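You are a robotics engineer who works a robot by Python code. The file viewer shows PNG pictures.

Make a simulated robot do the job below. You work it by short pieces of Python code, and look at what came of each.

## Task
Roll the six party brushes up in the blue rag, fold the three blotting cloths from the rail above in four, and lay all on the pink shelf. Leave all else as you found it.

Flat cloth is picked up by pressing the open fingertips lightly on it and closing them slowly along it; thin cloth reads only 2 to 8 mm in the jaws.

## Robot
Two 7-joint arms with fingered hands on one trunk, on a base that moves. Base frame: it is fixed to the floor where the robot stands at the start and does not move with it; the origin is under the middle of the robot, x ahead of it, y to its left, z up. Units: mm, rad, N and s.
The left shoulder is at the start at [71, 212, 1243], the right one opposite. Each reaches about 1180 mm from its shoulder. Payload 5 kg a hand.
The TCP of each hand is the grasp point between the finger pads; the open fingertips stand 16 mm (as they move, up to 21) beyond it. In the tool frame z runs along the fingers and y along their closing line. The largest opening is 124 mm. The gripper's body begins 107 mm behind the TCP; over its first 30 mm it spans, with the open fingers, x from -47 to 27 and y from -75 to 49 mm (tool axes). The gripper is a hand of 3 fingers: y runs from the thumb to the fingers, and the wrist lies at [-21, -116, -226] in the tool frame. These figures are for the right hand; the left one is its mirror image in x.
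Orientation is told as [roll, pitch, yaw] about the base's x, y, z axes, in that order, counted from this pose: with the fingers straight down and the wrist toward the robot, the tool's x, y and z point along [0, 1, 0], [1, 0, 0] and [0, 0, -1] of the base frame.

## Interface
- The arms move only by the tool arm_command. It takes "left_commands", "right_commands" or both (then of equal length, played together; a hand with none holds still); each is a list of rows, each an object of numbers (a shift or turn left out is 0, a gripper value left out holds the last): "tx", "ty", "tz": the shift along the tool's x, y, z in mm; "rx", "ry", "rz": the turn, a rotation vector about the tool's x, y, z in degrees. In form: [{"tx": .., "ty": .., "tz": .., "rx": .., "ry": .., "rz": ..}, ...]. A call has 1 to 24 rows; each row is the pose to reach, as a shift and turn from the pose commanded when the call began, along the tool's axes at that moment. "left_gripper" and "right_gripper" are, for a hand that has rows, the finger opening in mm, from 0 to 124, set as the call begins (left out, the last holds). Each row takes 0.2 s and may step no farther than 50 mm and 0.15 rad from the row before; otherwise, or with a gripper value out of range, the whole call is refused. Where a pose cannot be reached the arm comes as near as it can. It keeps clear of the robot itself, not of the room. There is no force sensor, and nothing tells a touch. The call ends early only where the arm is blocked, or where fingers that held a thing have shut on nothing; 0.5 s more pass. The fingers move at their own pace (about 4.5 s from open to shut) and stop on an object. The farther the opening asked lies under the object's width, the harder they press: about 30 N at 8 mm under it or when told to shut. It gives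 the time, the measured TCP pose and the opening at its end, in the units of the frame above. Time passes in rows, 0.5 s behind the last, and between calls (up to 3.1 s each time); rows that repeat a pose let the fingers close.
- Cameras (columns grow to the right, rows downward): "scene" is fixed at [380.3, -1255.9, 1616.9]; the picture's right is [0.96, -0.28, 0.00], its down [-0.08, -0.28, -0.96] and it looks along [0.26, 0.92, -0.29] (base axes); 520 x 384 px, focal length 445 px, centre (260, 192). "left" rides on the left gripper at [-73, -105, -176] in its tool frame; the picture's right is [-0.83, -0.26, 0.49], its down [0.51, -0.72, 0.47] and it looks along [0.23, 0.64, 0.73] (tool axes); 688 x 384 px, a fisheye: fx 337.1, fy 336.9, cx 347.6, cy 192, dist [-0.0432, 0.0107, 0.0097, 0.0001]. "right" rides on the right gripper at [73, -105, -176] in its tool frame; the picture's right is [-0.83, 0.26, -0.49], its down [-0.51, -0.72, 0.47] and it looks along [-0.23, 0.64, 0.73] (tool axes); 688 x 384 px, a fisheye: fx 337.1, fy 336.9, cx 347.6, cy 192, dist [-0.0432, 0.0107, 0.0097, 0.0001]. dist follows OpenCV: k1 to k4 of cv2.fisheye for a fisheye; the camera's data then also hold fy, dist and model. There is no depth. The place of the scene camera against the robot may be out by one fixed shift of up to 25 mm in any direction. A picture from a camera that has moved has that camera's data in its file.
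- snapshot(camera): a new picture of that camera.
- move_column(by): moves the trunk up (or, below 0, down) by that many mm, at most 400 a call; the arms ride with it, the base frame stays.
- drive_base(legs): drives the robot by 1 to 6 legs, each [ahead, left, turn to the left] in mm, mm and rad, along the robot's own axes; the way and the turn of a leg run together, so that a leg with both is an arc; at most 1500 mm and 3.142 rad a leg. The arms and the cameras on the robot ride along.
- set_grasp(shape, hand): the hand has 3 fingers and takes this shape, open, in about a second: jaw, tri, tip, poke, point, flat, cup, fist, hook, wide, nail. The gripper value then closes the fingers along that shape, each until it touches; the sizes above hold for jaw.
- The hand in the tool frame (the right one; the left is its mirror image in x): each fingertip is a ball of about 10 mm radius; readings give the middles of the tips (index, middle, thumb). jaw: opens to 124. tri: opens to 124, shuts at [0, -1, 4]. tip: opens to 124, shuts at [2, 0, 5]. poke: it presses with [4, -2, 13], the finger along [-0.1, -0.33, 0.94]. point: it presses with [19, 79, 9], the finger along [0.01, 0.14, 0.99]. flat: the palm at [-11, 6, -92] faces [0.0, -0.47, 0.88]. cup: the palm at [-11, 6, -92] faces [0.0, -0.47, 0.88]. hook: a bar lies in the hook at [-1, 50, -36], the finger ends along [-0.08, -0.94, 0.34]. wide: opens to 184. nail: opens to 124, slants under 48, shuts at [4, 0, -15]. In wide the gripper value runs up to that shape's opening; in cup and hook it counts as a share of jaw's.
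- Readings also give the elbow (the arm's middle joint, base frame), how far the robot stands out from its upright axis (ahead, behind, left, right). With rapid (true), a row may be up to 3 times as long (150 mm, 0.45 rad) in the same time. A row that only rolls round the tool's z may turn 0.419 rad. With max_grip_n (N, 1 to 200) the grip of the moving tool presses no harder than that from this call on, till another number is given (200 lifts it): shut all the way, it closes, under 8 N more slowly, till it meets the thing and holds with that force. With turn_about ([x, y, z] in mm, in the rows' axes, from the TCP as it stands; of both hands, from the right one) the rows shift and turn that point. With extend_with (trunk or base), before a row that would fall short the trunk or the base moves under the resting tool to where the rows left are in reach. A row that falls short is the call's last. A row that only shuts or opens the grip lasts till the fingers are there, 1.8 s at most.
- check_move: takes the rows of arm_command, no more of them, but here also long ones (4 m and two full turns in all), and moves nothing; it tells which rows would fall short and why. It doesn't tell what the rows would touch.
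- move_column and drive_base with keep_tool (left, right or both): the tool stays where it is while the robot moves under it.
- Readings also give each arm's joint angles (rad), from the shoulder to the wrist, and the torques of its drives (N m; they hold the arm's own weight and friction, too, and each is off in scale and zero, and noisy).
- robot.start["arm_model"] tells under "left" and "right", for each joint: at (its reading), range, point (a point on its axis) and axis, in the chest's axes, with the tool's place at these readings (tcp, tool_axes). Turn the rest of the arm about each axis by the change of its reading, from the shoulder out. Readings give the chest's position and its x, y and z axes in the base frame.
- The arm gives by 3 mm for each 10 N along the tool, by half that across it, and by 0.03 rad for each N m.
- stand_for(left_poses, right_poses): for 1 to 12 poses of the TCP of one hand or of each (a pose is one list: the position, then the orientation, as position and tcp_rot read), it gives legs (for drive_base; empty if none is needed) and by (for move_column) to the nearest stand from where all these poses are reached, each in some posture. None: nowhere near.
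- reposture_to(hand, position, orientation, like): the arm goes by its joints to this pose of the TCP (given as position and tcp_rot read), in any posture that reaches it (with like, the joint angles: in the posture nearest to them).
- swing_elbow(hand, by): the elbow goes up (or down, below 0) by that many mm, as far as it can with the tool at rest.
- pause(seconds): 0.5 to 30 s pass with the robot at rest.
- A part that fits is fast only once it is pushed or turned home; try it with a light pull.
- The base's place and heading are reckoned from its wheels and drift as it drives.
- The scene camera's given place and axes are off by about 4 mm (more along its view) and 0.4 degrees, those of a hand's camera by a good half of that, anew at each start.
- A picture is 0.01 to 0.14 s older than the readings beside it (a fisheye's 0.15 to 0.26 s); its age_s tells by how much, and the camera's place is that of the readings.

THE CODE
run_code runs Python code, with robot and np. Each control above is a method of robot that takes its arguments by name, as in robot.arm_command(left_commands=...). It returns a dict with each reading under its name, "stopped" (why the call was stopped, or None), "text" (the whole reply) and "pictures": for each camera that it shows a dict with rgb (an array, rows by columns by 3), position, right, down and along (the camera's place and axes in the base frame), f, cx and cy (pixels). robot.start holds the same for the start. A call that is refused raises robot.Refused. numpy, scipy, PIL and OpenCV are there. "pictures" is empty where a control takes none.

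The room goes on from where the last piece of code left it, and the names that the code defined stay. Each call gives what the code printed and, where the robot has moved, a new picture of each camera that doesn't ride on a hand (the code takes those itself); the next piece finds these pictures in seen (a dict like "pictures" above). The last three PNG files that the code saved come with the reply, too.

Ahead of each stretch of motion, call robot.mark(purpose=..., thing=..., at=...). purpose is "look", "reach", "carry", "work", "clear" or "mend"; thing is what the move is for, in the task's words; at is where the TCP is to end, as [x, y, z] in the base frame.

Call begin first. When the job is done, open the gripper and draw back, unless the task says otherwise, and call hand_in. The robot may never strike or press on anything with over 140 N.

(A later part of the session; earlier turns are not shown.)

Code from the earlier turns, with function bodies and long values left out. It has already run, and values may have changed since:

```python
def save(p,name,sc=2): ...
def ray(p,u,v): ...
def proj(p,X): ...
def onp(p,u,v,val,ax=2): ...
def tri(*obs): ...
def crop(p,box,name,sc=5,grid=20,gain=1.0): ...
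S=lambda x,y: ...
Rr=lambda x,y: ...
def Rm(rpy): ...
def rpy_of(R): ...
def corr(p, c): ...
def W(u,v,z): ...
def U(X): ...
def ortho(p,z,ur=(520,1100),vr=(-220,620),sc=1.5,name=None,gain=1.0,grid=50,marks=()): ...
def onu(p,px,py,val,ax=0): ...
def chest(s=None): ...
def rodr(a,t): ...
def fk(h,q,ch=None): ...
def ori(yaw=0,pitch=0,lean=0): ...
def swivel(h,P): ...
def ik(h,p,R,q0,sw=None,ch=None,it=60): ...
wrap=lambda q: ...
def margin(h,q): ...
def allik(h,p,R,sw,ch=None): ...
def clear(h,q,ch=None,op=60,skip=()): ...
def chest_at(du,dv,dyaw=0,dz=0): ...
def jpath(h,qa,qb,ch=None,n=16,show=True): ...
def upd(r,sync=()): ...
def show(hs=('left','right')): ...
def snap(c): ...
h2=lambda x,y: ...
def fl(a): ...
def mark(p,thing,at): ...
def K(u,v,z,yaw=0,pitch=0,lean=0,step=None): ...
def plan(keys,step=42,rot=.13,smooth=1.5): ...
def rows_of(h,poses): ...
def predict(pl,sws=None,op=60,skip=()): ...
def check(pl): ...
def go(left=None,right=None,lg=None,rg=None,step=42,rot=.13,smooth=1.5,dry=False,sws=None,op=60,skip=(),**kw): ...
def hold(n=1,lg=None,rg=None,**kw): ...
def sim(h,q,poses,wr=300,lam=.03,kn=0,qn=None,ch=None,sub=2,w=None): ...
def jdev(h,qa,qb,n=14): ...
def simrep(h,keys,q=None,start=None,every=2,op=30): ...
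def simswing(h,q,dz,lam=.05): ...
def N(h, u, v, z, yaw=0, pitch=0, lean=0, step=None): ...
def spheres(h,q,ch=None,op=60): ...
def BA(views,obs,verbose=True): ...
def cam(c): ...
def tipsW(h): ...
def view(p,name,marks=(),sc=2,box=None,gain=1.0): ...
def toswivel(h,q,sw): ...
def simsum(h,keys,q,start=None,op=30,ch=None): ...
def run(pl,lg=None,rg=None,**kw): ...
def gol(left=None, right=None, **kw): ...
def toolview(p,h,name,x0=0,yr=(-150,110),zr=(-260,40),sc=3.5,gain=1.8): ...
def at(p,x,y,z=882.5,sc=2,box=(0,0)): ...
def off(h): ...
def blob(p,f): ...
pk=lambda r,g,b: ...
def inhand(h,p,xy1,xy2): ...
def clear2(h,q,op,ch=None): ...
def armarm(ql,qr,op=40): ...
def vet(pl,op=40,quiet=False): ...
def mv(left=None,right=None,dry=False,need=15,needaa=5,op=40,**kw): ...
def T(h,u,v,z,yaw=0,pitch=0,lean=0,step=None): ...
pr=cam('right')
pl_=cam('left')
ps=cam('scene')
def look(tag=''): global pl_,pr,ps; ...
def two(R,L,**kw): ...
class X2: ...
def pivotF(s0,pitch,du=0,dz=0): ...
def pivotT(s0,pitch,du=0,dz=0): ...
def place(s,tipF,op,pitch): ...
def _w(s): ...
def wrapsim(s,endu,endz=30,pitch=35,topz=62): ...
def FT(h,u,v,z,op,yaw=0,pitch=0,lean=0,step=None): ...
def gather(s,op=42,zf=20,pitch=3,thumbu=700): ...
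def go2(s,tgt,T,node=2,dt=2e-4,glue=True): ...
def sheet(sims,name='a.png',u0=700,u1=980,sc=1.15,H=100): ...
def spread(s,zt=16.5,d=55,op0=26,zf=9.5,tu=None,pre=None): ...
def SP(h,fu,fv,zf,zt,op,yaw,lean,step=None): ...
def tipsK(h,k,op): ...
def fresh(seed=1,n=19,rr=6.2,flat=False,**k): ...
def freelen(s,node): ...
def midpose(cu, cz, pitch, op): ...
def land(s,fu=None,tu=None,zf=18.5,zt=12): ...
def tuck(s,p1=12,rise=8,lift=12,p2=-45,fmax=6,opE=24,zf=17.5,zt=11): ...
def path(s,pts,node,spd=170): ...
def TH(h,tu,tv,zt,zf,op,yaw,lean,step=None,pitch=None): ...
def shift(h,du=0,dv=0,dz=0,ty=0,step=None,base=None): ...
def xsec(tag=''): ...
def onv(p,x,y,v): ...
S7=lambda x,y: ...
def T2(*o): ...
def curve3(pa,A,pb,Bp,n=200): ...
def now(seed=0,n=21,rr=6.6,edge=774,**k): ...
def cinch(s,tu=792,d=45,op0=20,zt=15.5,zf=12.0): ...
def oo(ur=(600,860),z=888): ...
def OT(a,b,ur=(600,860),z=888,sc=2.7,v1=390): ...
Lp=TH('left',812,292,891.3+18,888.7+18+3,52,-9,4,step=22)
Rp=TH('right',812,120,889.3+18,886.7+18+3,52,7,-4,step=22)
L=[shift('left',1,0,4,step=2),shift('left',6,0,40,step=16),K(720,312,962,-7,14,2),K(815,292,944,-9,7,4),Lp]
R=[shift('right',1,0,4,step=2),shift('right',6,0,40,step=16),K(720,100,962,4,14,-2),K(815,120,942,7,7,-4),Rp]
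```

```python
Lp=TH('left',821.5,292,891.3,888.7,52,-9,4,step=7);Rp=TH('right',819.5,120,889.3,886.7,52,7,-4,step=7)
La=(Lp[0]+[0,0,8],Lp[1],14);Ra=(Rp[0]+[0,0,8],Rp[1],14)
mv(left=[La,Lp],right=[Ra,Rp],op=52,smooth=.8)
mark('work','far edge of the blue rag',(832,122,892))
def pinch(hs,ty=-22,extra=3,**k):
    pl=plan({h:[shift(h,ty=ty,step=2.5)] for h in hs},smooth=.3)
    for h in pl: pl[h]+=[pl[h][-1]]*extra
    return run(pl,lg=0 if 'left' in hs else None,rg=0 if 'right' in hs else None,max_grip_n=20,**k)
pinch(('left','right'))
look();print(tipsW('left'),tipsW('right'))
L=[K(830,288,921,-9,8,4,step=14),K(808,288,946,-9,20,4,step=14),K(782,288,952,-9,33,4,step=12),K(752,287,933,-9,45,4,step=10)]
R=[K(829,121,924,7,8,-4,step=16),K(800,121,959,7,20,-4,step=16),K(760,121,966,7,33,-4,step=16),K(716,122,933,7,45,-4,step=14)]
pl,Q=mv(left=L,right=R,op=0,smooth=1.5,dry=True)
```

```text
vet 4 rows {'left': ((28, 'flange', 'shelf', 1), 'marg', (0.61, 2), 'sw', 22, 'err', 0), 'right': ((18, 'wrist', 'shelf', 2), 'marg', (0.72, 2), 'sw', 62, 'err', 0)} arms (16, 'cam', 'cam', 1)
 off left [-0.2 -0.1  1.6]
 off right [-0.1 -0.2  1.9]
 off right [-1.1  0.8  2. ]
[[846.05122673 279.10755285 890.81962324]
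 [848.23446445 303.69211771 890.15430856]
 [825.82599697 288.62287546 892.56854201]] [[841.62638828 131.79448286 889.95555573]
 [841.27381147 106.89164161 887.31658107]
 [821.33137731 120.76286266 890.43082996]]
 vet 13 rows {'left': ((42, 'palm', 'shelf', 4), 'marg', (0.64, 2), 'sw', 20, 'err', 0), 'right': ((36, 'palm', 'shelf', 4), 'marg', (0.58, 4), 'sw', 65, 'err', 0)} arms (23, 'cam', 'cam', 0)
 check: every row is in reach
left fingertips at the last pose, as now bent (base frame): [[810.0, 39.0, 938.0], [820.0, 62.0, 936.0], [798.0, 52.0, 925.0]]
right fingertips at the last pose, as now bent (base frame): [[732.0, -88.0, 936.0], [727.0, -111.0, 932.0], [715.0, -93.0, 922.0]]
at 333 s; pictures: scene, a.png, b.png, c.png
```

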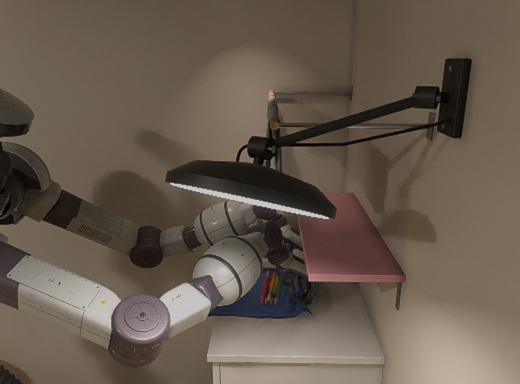

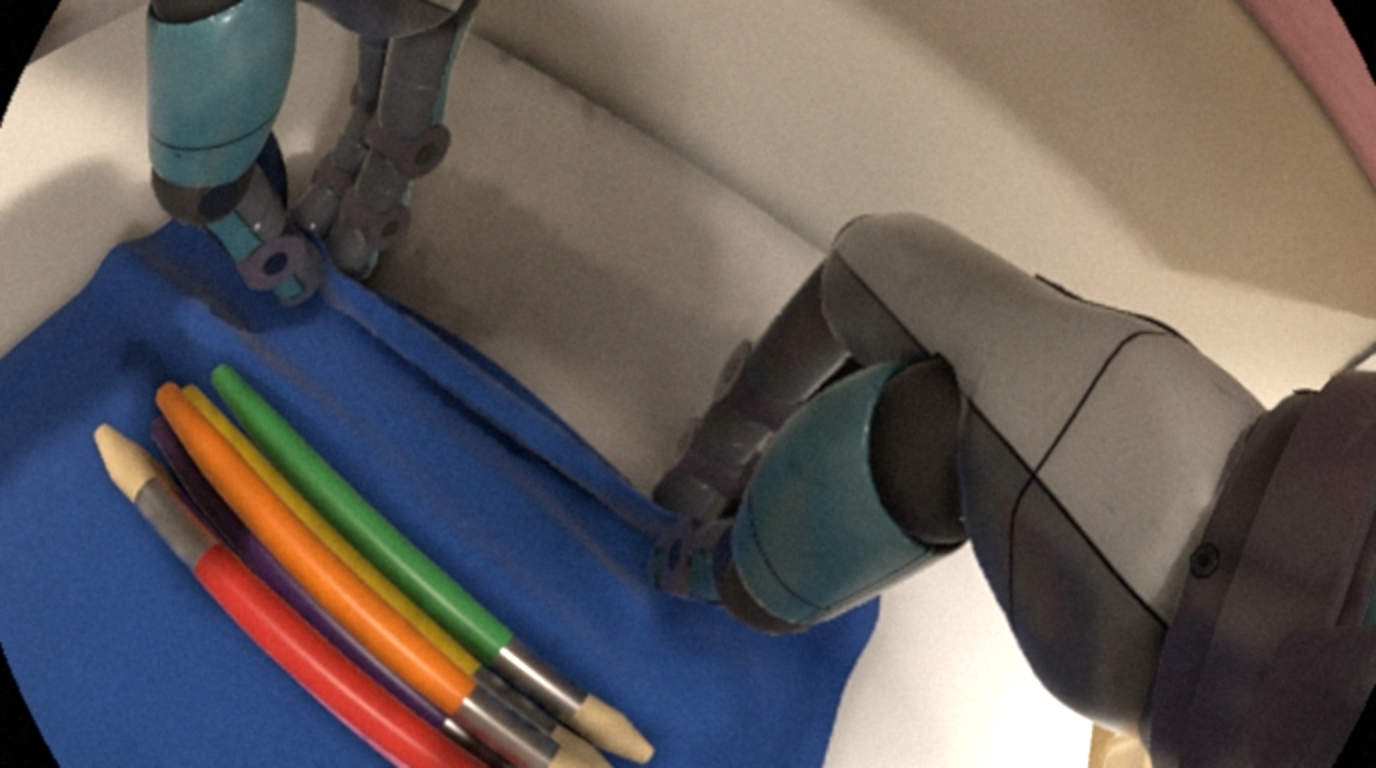

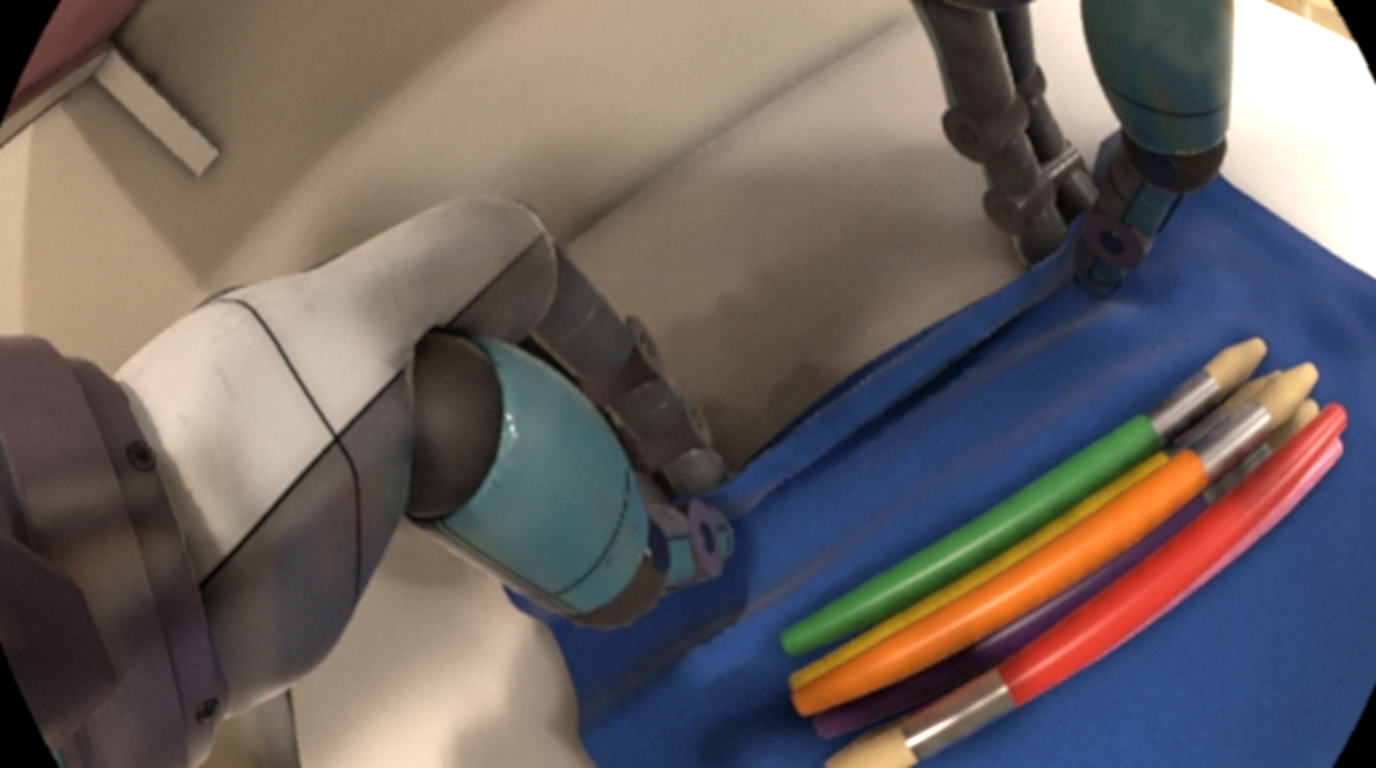

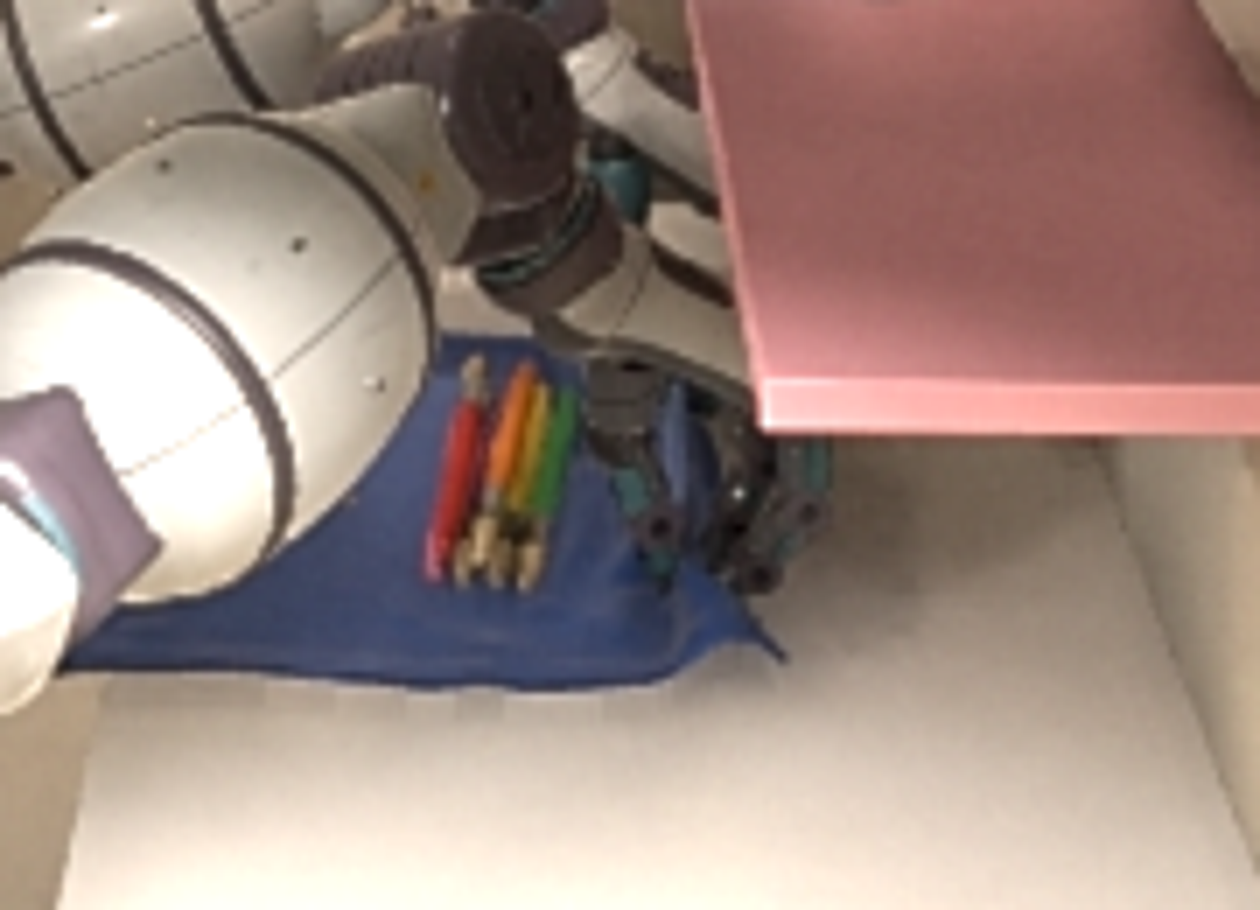

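```python
mark('work','blue rag round the party brushes',(735,122,940))
L=[K(829,288,918,-9,8,4,step=14),K(808,288,940,-9,20,4,step=14),K(786,288,944,-9,31,4,step=12),K(768,287,938,-9,40,4,step=10)]
R=[K(827,121,920,7,8,-4,step=16),K(799,121,950,7,20,-4,step=16),K(765,121,955,7,31,-4,step=16),K(738,122,942,7,40,-4,step=14)]
mv(left=L,right=R,op=0,smooth=1.5)
look();view(ps,'c.png',sc=14,box=(232,255,312,325),gain=2.4)
```

```text
vet 11 rows {'left': ((47, 'palm', 'shelf', 4), 'marg', (0.64, 2), 'sw', 19, 'err', 0), 'right': ((43, 'palm', 'shelf', 4), 'marg', (0.62, 4), 'sw', 65, 'err', 0)} arms (23, 'cam', 'cam', 0)
at 336 s; pictures: scene, a.png, b.png, c.png
```

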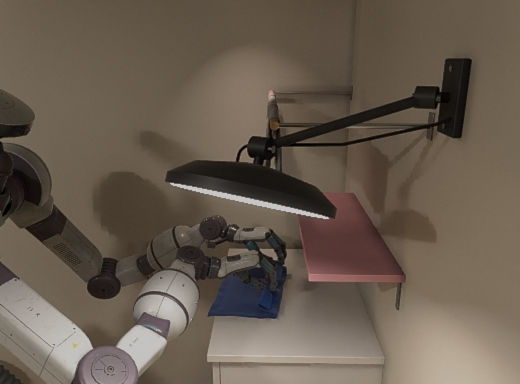

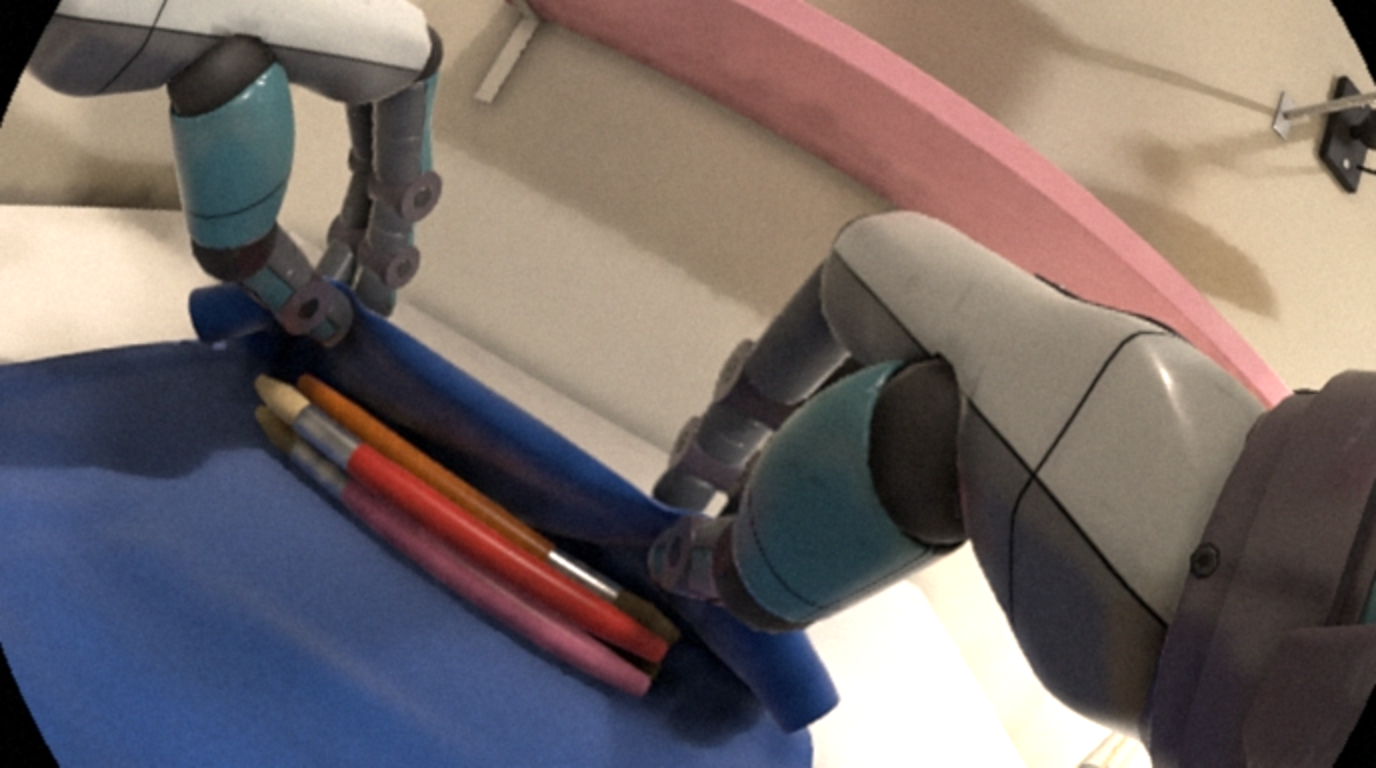

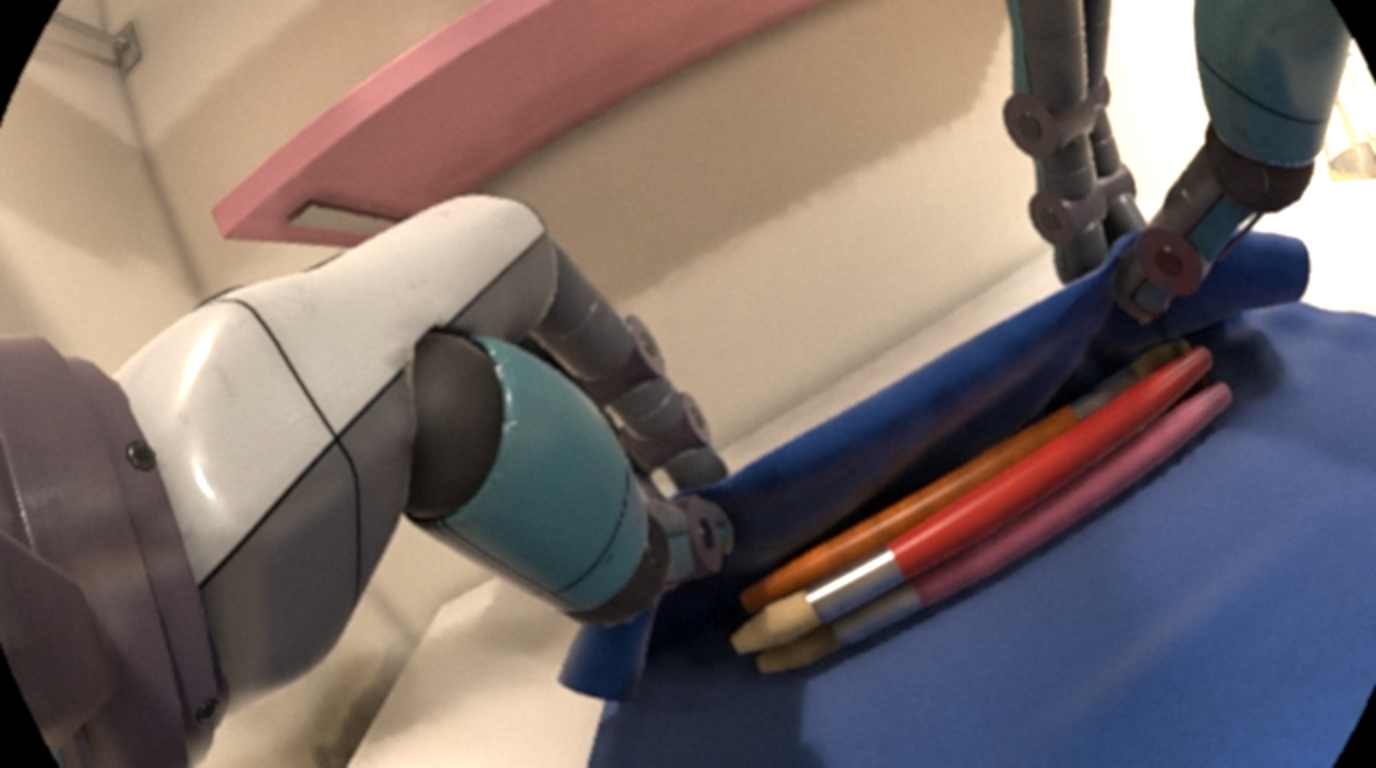

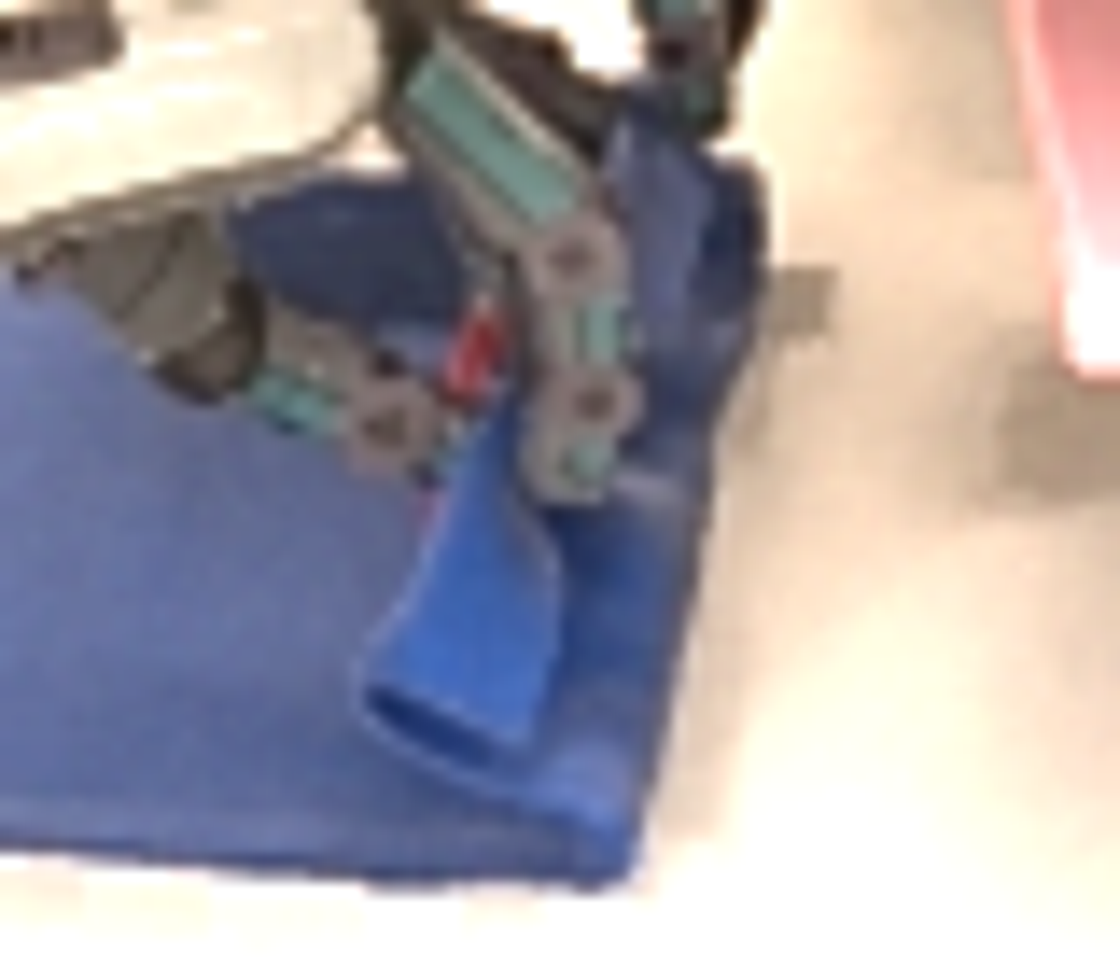

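```python
S=lambda x,y,sc=14,b=(232,255):(b[0]+x/sc-.5,b[1]+y/sc-.5)
for x,y in((635,850),(665,700),(700,530),(720,400),(765,280)): print(U(onp(ps,*S(x,y),889)).round())
print('hem right end',onu(ps,*S(362,690),52,1),onu(ps,*S(530,750),52,1),onu(ps,*S(600,830),48,1))
print('red',T2((pr,*h2(664,650)),(pl_,*h2(1205,352))),T2((pr,*h2(260,380)),(pl_,*h2(735,648))),'orange',T2((pr,*h2(303,379)),(pl_,*h2(745,602))),'pink',T2((pr,*h2(645,688)),(pl_,*h2(1225,390))))
print(tipsW('left'),tipsW('right'))
print(U(onp(ps,*S(45,775,11,(205,245)),877)),U(onp(ps,*S(1228,805,11,(205,245)),879)))
```

```text
[765.  38. 889.]
[773.  96. 889.]
[782. 168. 889.]
[789. 228. 889.]
[802. 288. 889.]
hem right end [709.1  52.  916.9] [743.8  52.  903.3] [758.3  48.  887.1]
red (array([725., 112., 905.]), [0.2, 0.2]) (array([748., 294., 898.]), [0.1, 0.1]) orange (array([770., 286., 899.]), [0.4, 0.4]) pink (array([721., 111., 891.]), [0.2, 0.2])
[[779.66928048 276.99212672 943.67896722]
 [781.79053331 300.58357596 939.88241494]
 [764.49063792 285.87650241 932.9027583 ]] [[748.04255855 131.88919829 945.0740657 ]
 [750.10301147 107.27851986 940.91365211]
 [733.00306176 122.91162621 932.74739801]]
[566.56842802  54.81316177 877.        ] [878.63793455  42.53285356 879.        ]
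at 336 s; pictures: none, as the robot has not moved
```

```python
mv(left=[K(738,287,935,-9,44,4,step=9)],right=[K(725,122,935,7,44,-4,step=9)],op=0,smooth=.8)
mark('clear','blue rag round the party brushes',(743,123,952))
pl=plan({h:[shift(h,ty=25,step=2.7)] for h in('left','right')},smooth=.3)
run(pl,lg=50,rg=50)
look();view(ps,'c.png',sc=14,box=(227,255,307,325),gain=2.4);print(tipsW('left'),tipsW('right'))
```

```text
vet 5 rows {'left': ((88, 'body', 'table', 4), 'marg', (0.68, 4), 'sw', 20, 'err', 0), 'right': ((86, 'fore', 'table', 4), 'marg', (0.59, 4), 'sw', 65, 'err', 0)} arms (46, 'cam', 'cam', 2)
[[782.24254543 270.52916363 972.04742191]
 [787.17277049 295.91344588 972.51762961]
 [732.92505294 287.91686605 924.81721189]] [[769.25746943 136.83405823 972.65278191]
 [773.36528284 112.59974903 971.61156808]
 [719.72581003 121.32416698 924.74205252]]
at 340 s; pictures: scene, a.png, b.png, c.png
```

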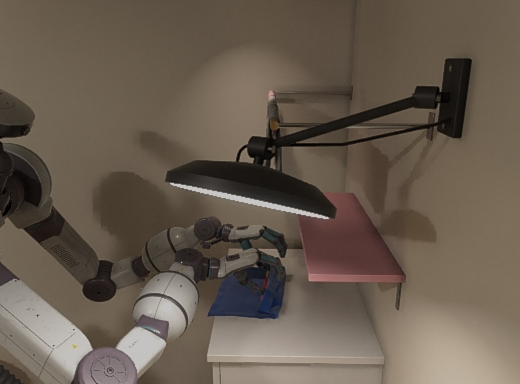

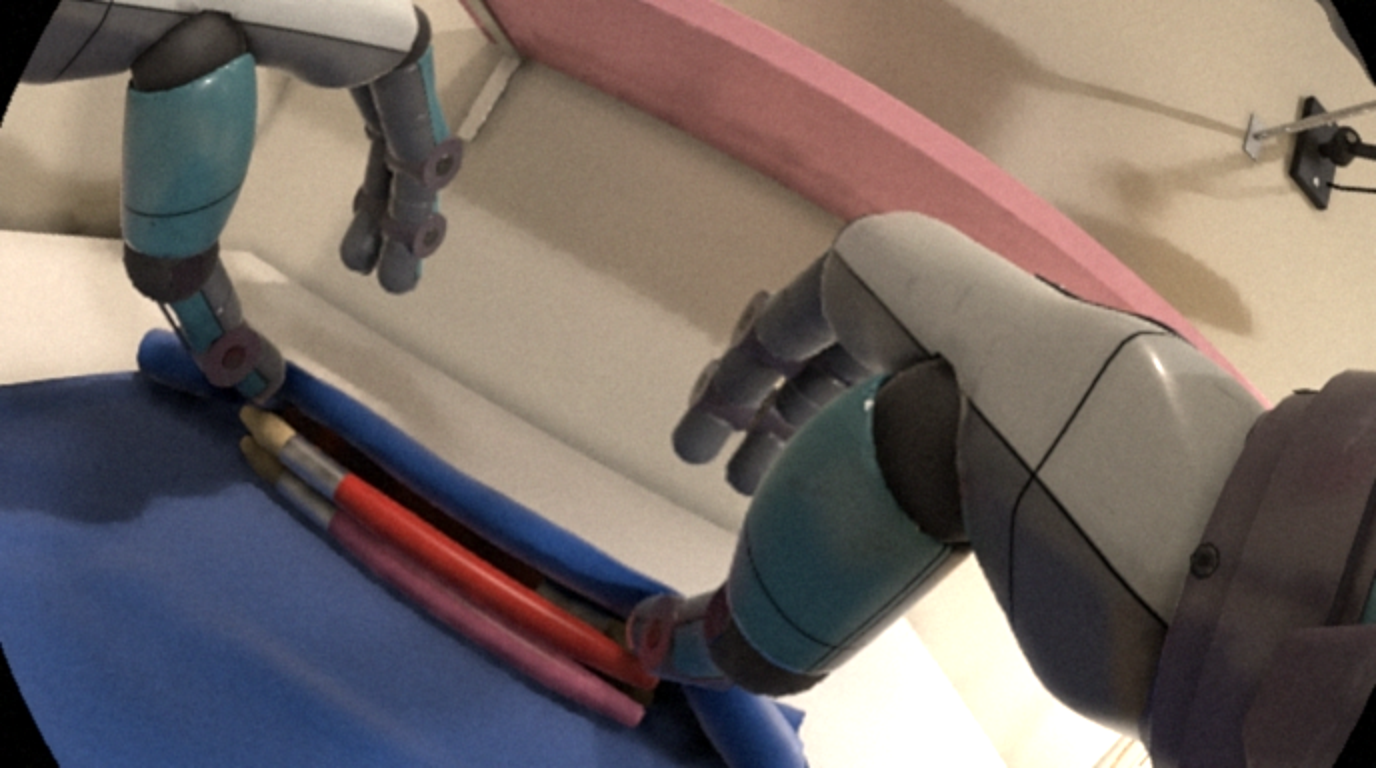

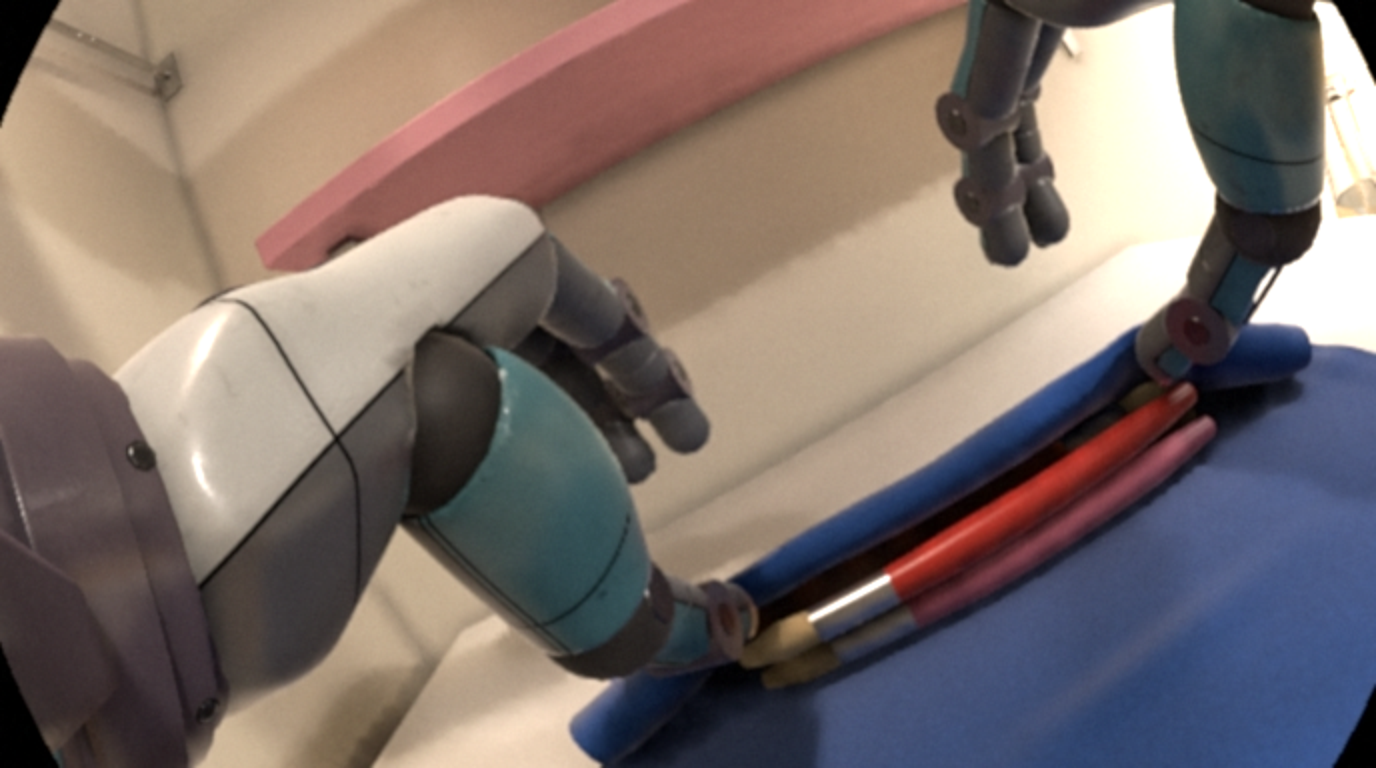

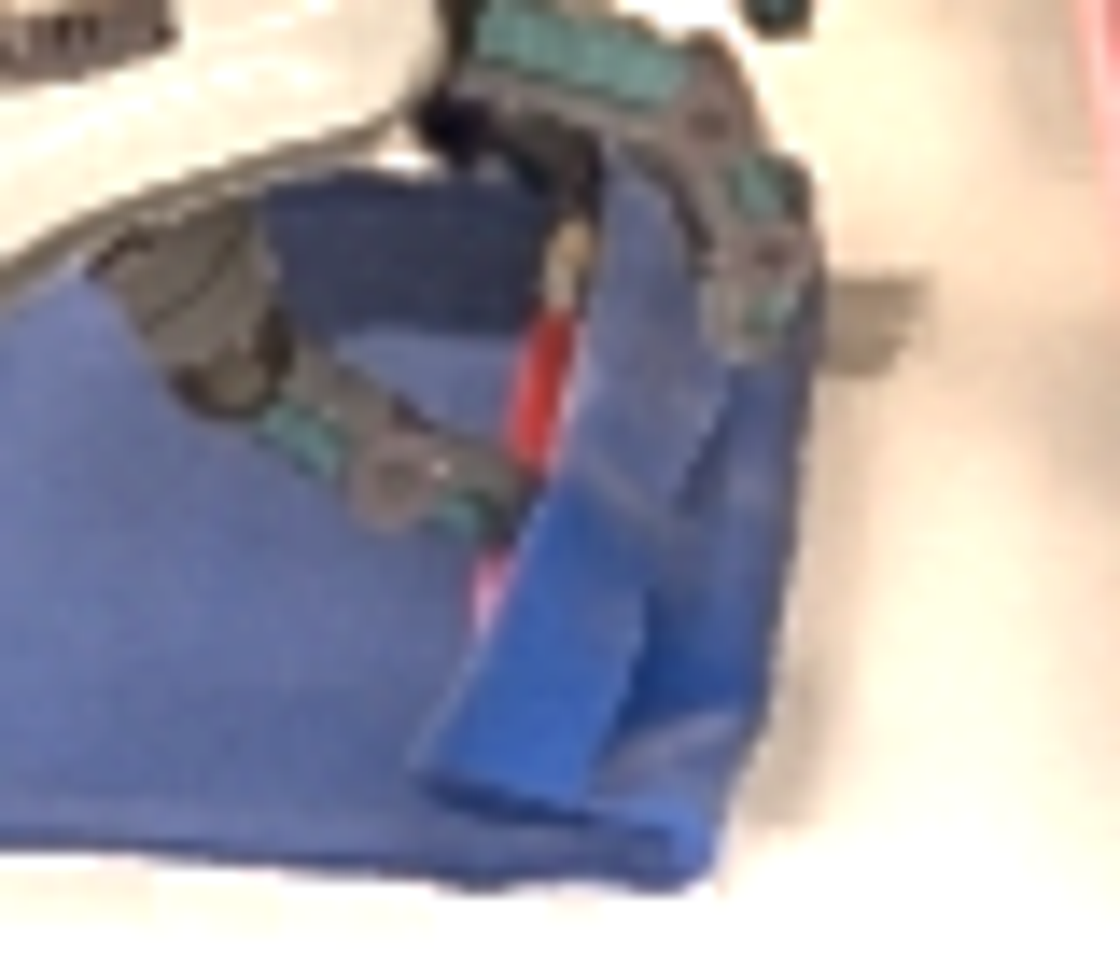

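```python
mark('mend','hem of the blue rag',(752,122,945))
L=[TH('left',726,286,936,0,50,-9,3,pitch=34),FT('left',803,270,942,50,-9,3,3)]
R=[TH('right',713,124,936,0,50,7,-3,pitch=34),FT('right',788,137,942,50,7,3,-3)]
print(tipsK('left',L[-1],50),tipsK('right',R[-1],50))
mv(left=L,right=R,op=50,step=15,smooth=1.,need=15,needaa=5)
look();view(ps,'c.png',sc=14,box=(227,255,307,325),gain=2.4)
```

```text
[[800.9 257.9 942.5]
 [804.9 282.  941.3]
 [733.5 277.3 940.6]] [[786.3 149.2 942.5]
 [789.5 124.9 941.3]
 [718.2 132.1 940.6]]
 vet 7 rows {'left': ((44, 'palm', 'shelf', 6), 'marg', (0.49, 6), 'sw', 22, 'err', 0), 'right': ((55, 'palm', 'shelf', 6), 'marg', (0.51, 6), 'sw', 61, 'err', 0)} arms (-13, 'cam', 'cam', 6)
Traceback (most recent call last):
  File "code191", line 5, in <module>
    mv(left=L,right=R,op=50,step=15,smooth=1.,need=15,needaa=5)
    ~~^^^^^^^^^^^^^^^^^^^^^^^^^^^^^^^^^^^^^^^^^^^^^^^^^^^^^^^^^
  File "code61", line 34, in mv
    assert w>=need and aa>=needaa,'too close, not moved'
           ^^^^^^^^^^^^^^^^^^^^^^
AssertionError: too close, not moved
at 340 s; pictures: none, as the robot has not moved
```

```python
L=[TH('left',726,290,936,0,50,-9,4,pitch=34),FT('left',803,283,942,50,-10,3,5)]
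R=[TH('right',713,120,936,0,50,7,-4,pitch=34),FT('right',788,127,942,50,8,3,-5)]
print(tipsK('left',L[-1],50),tipsK('right',R[-1],50))
mv(left=L,right=R,op=50,step=15,smooth=1.)
look();view(ps,'c.png',sc=14,box=(227,255,307,325),gain=2.4)
```

```text
[[800.6 271.  943. ]
 [805.2 294.9 940.8]
 [733.6 291.6 940.8]] [[786.  139.1 943. ]
 [789.8 115.  940.8]
 [718.3 120.8 940.8]]
 vet 7 rows {'left': ((44, 'palm', 'shelf', 6), 'marg', (0.51, 6), 'sw', 23, 'err', 0), 'right': ((54, 'palm', 'shelf', 6), 'marg', (0.56, 6), 'sw', 62, 'err', 0)} arms (28, 'cam', 'cam', 6)
at 342 s; pictures: scene, a.png, b.png, c.png
```

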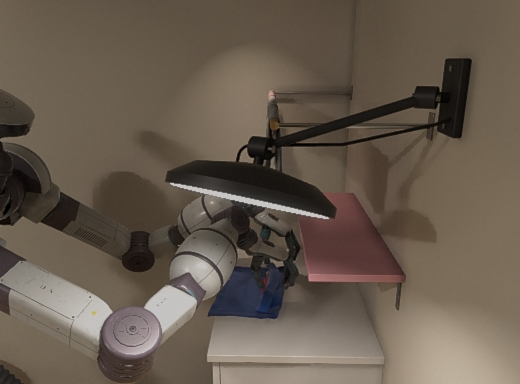

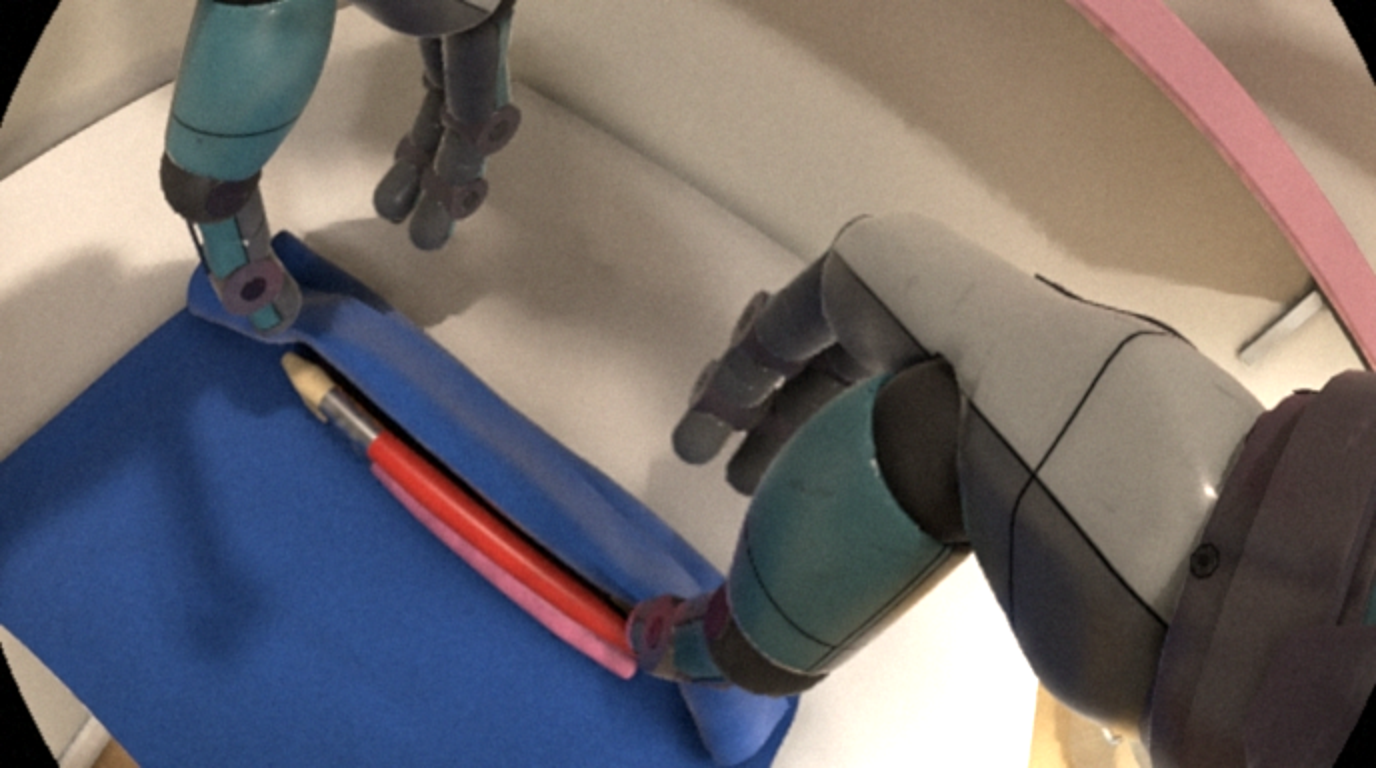

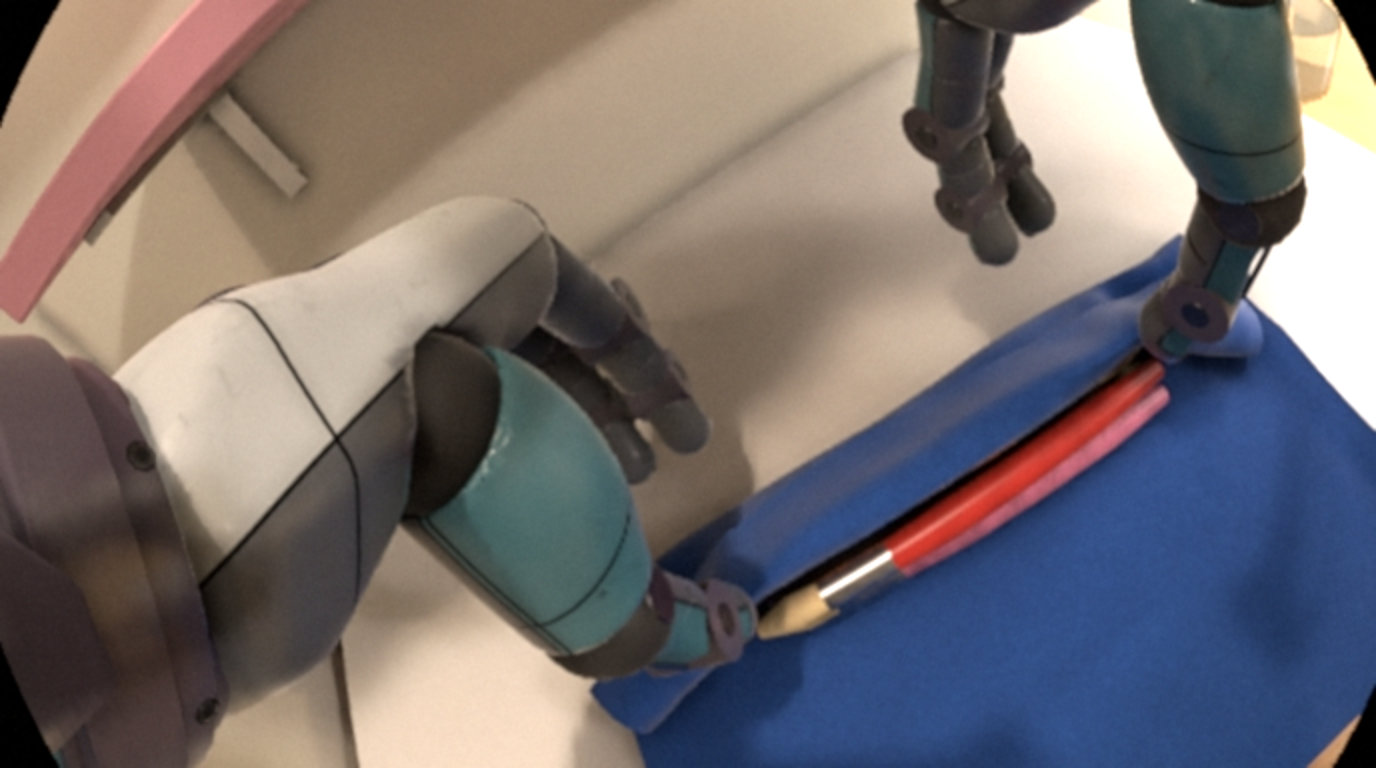

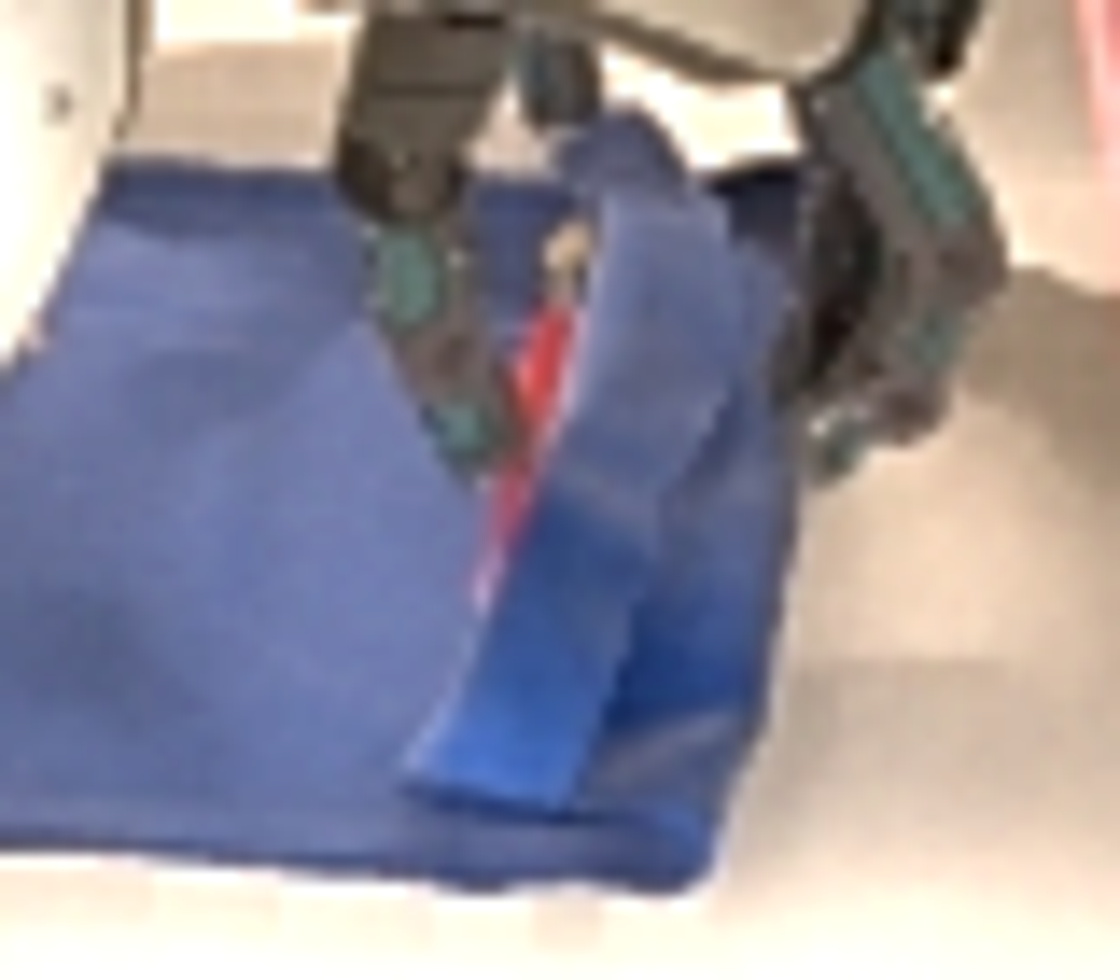

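```python
ortho(pr,912,ur=(680,820),vr=(30,370),sc=3.6,name='a.png',gain=2.2,grid=20)
ortho(pl_,912,ur=(680,820),vr=(30,370),sc=3.6,name='b.png',gain=2.2,grid=20)
S=lambda x,y:(227+x/14-.5,255+y/14-.5)
for z in (905,912,920):
    print(z,'edge',[U(onp(ps,*S(x,y),z))[:2].round().astype(int).tolist() for x,y in((570,800),(612,690),(660,540),(690,445),(728,385),(728,220))],'apex',[U(onp(ps,*S(x,y),z))[:2].round().astype(int).tolist() for x,y in((400,780),(480,620),(540,470),(590,320),(603,205))])
print('scene offset check: red tip',((proj(ps,W(725,110,903))+.5-[227,255])*14).round(),'thumb',((proj(ps,W(*tipsW('right')[2]))+.5-[227,255])*14).round())
```

```text
905 edge [[738, 30], [746, 73], [757, 135], [764, 177], [774, 205], [776, 288]] apex [[703, 37], [718, 100], [731, 165], [742, 236], [745, 296]]
912 edge [[738, 19], [746, 61], [757, 122], [764, 164], [773, 192], [775, 274]] apex [[703, 26], [718, 88], [731, 153], [742, 223], [745, 282]]
920 edge [[738, 6], [746, 48], [757, 108], [764, 150], [773, 177], [775, 258]] apex [[704, 13], [719, 75], [731, 138], [742, 208], [745, 266]]
scene offset check: red tip [512. 605.] thumb [479. 424.]
at 342 s; pictures: a.png, b.png
```

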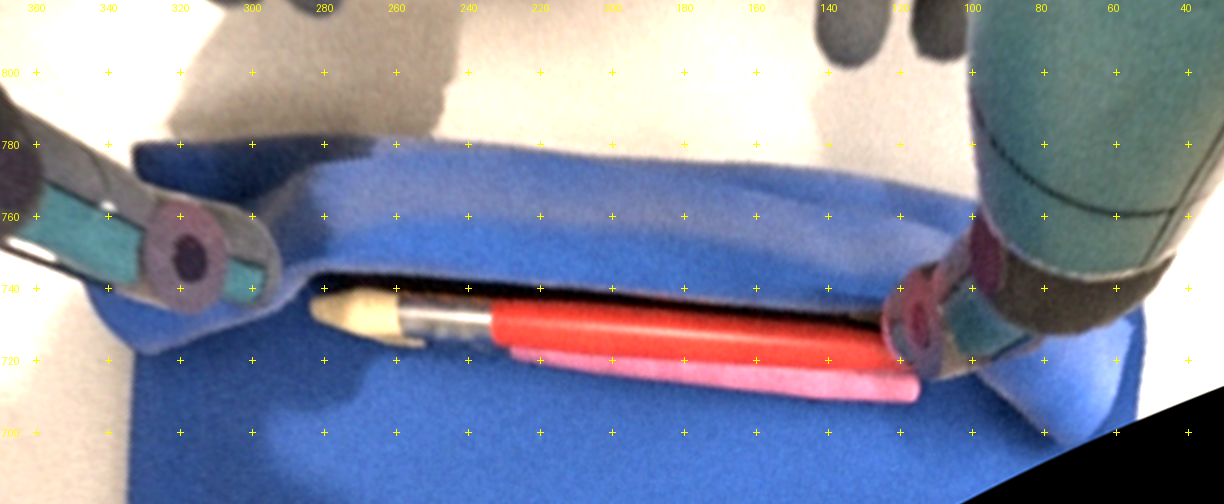

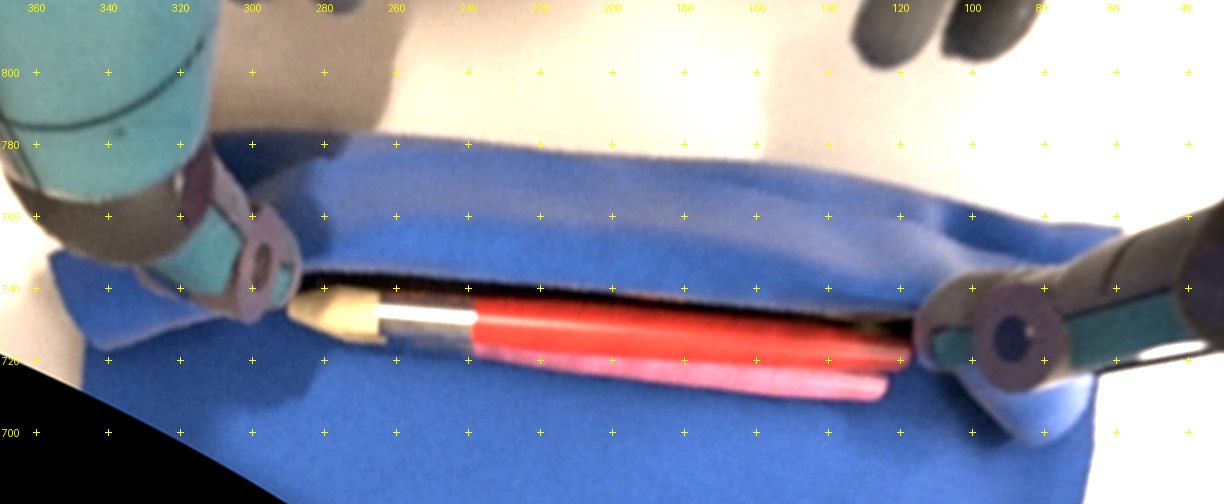

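```python
L=[FT('left',u,282,z,62,-10,0,5,step=s) for u,z,s in((799,915,12),(782,917.5,8),(774,922.5,6),(765,924.5,6),(746,926,7),(722,925,9),(700,936,14))]
R=[FT('right',u,128,z,62,8,0,-5,step=s) for u,z,s in((785,913,12),(769,915.5,8),(761,920.5,6),(752,922.5,6),(727,925,7),(705,924,9),(684,935,14))]
mv(left=L,right=R,op=62,smooth=.7,lg=62,rg=62)
look();view(ps,'c.png',sc=14,box=(227,255,307,325),gain=2.4)
```

```text
vet 17 rows {'left': ((50, 'palm', 'shelf', 0), 'marg', (0.36, 6), 'sw', 25, 'err', 0), 'right': ((60, 'palm', 'shelf', 0), 'marg', (0.39, 6), 'sw', 62, 'err', 0)} arms (24, 'cam', 'cam', 4)
at 346 s; pictures: scene, a.png, b.png, c.png
```

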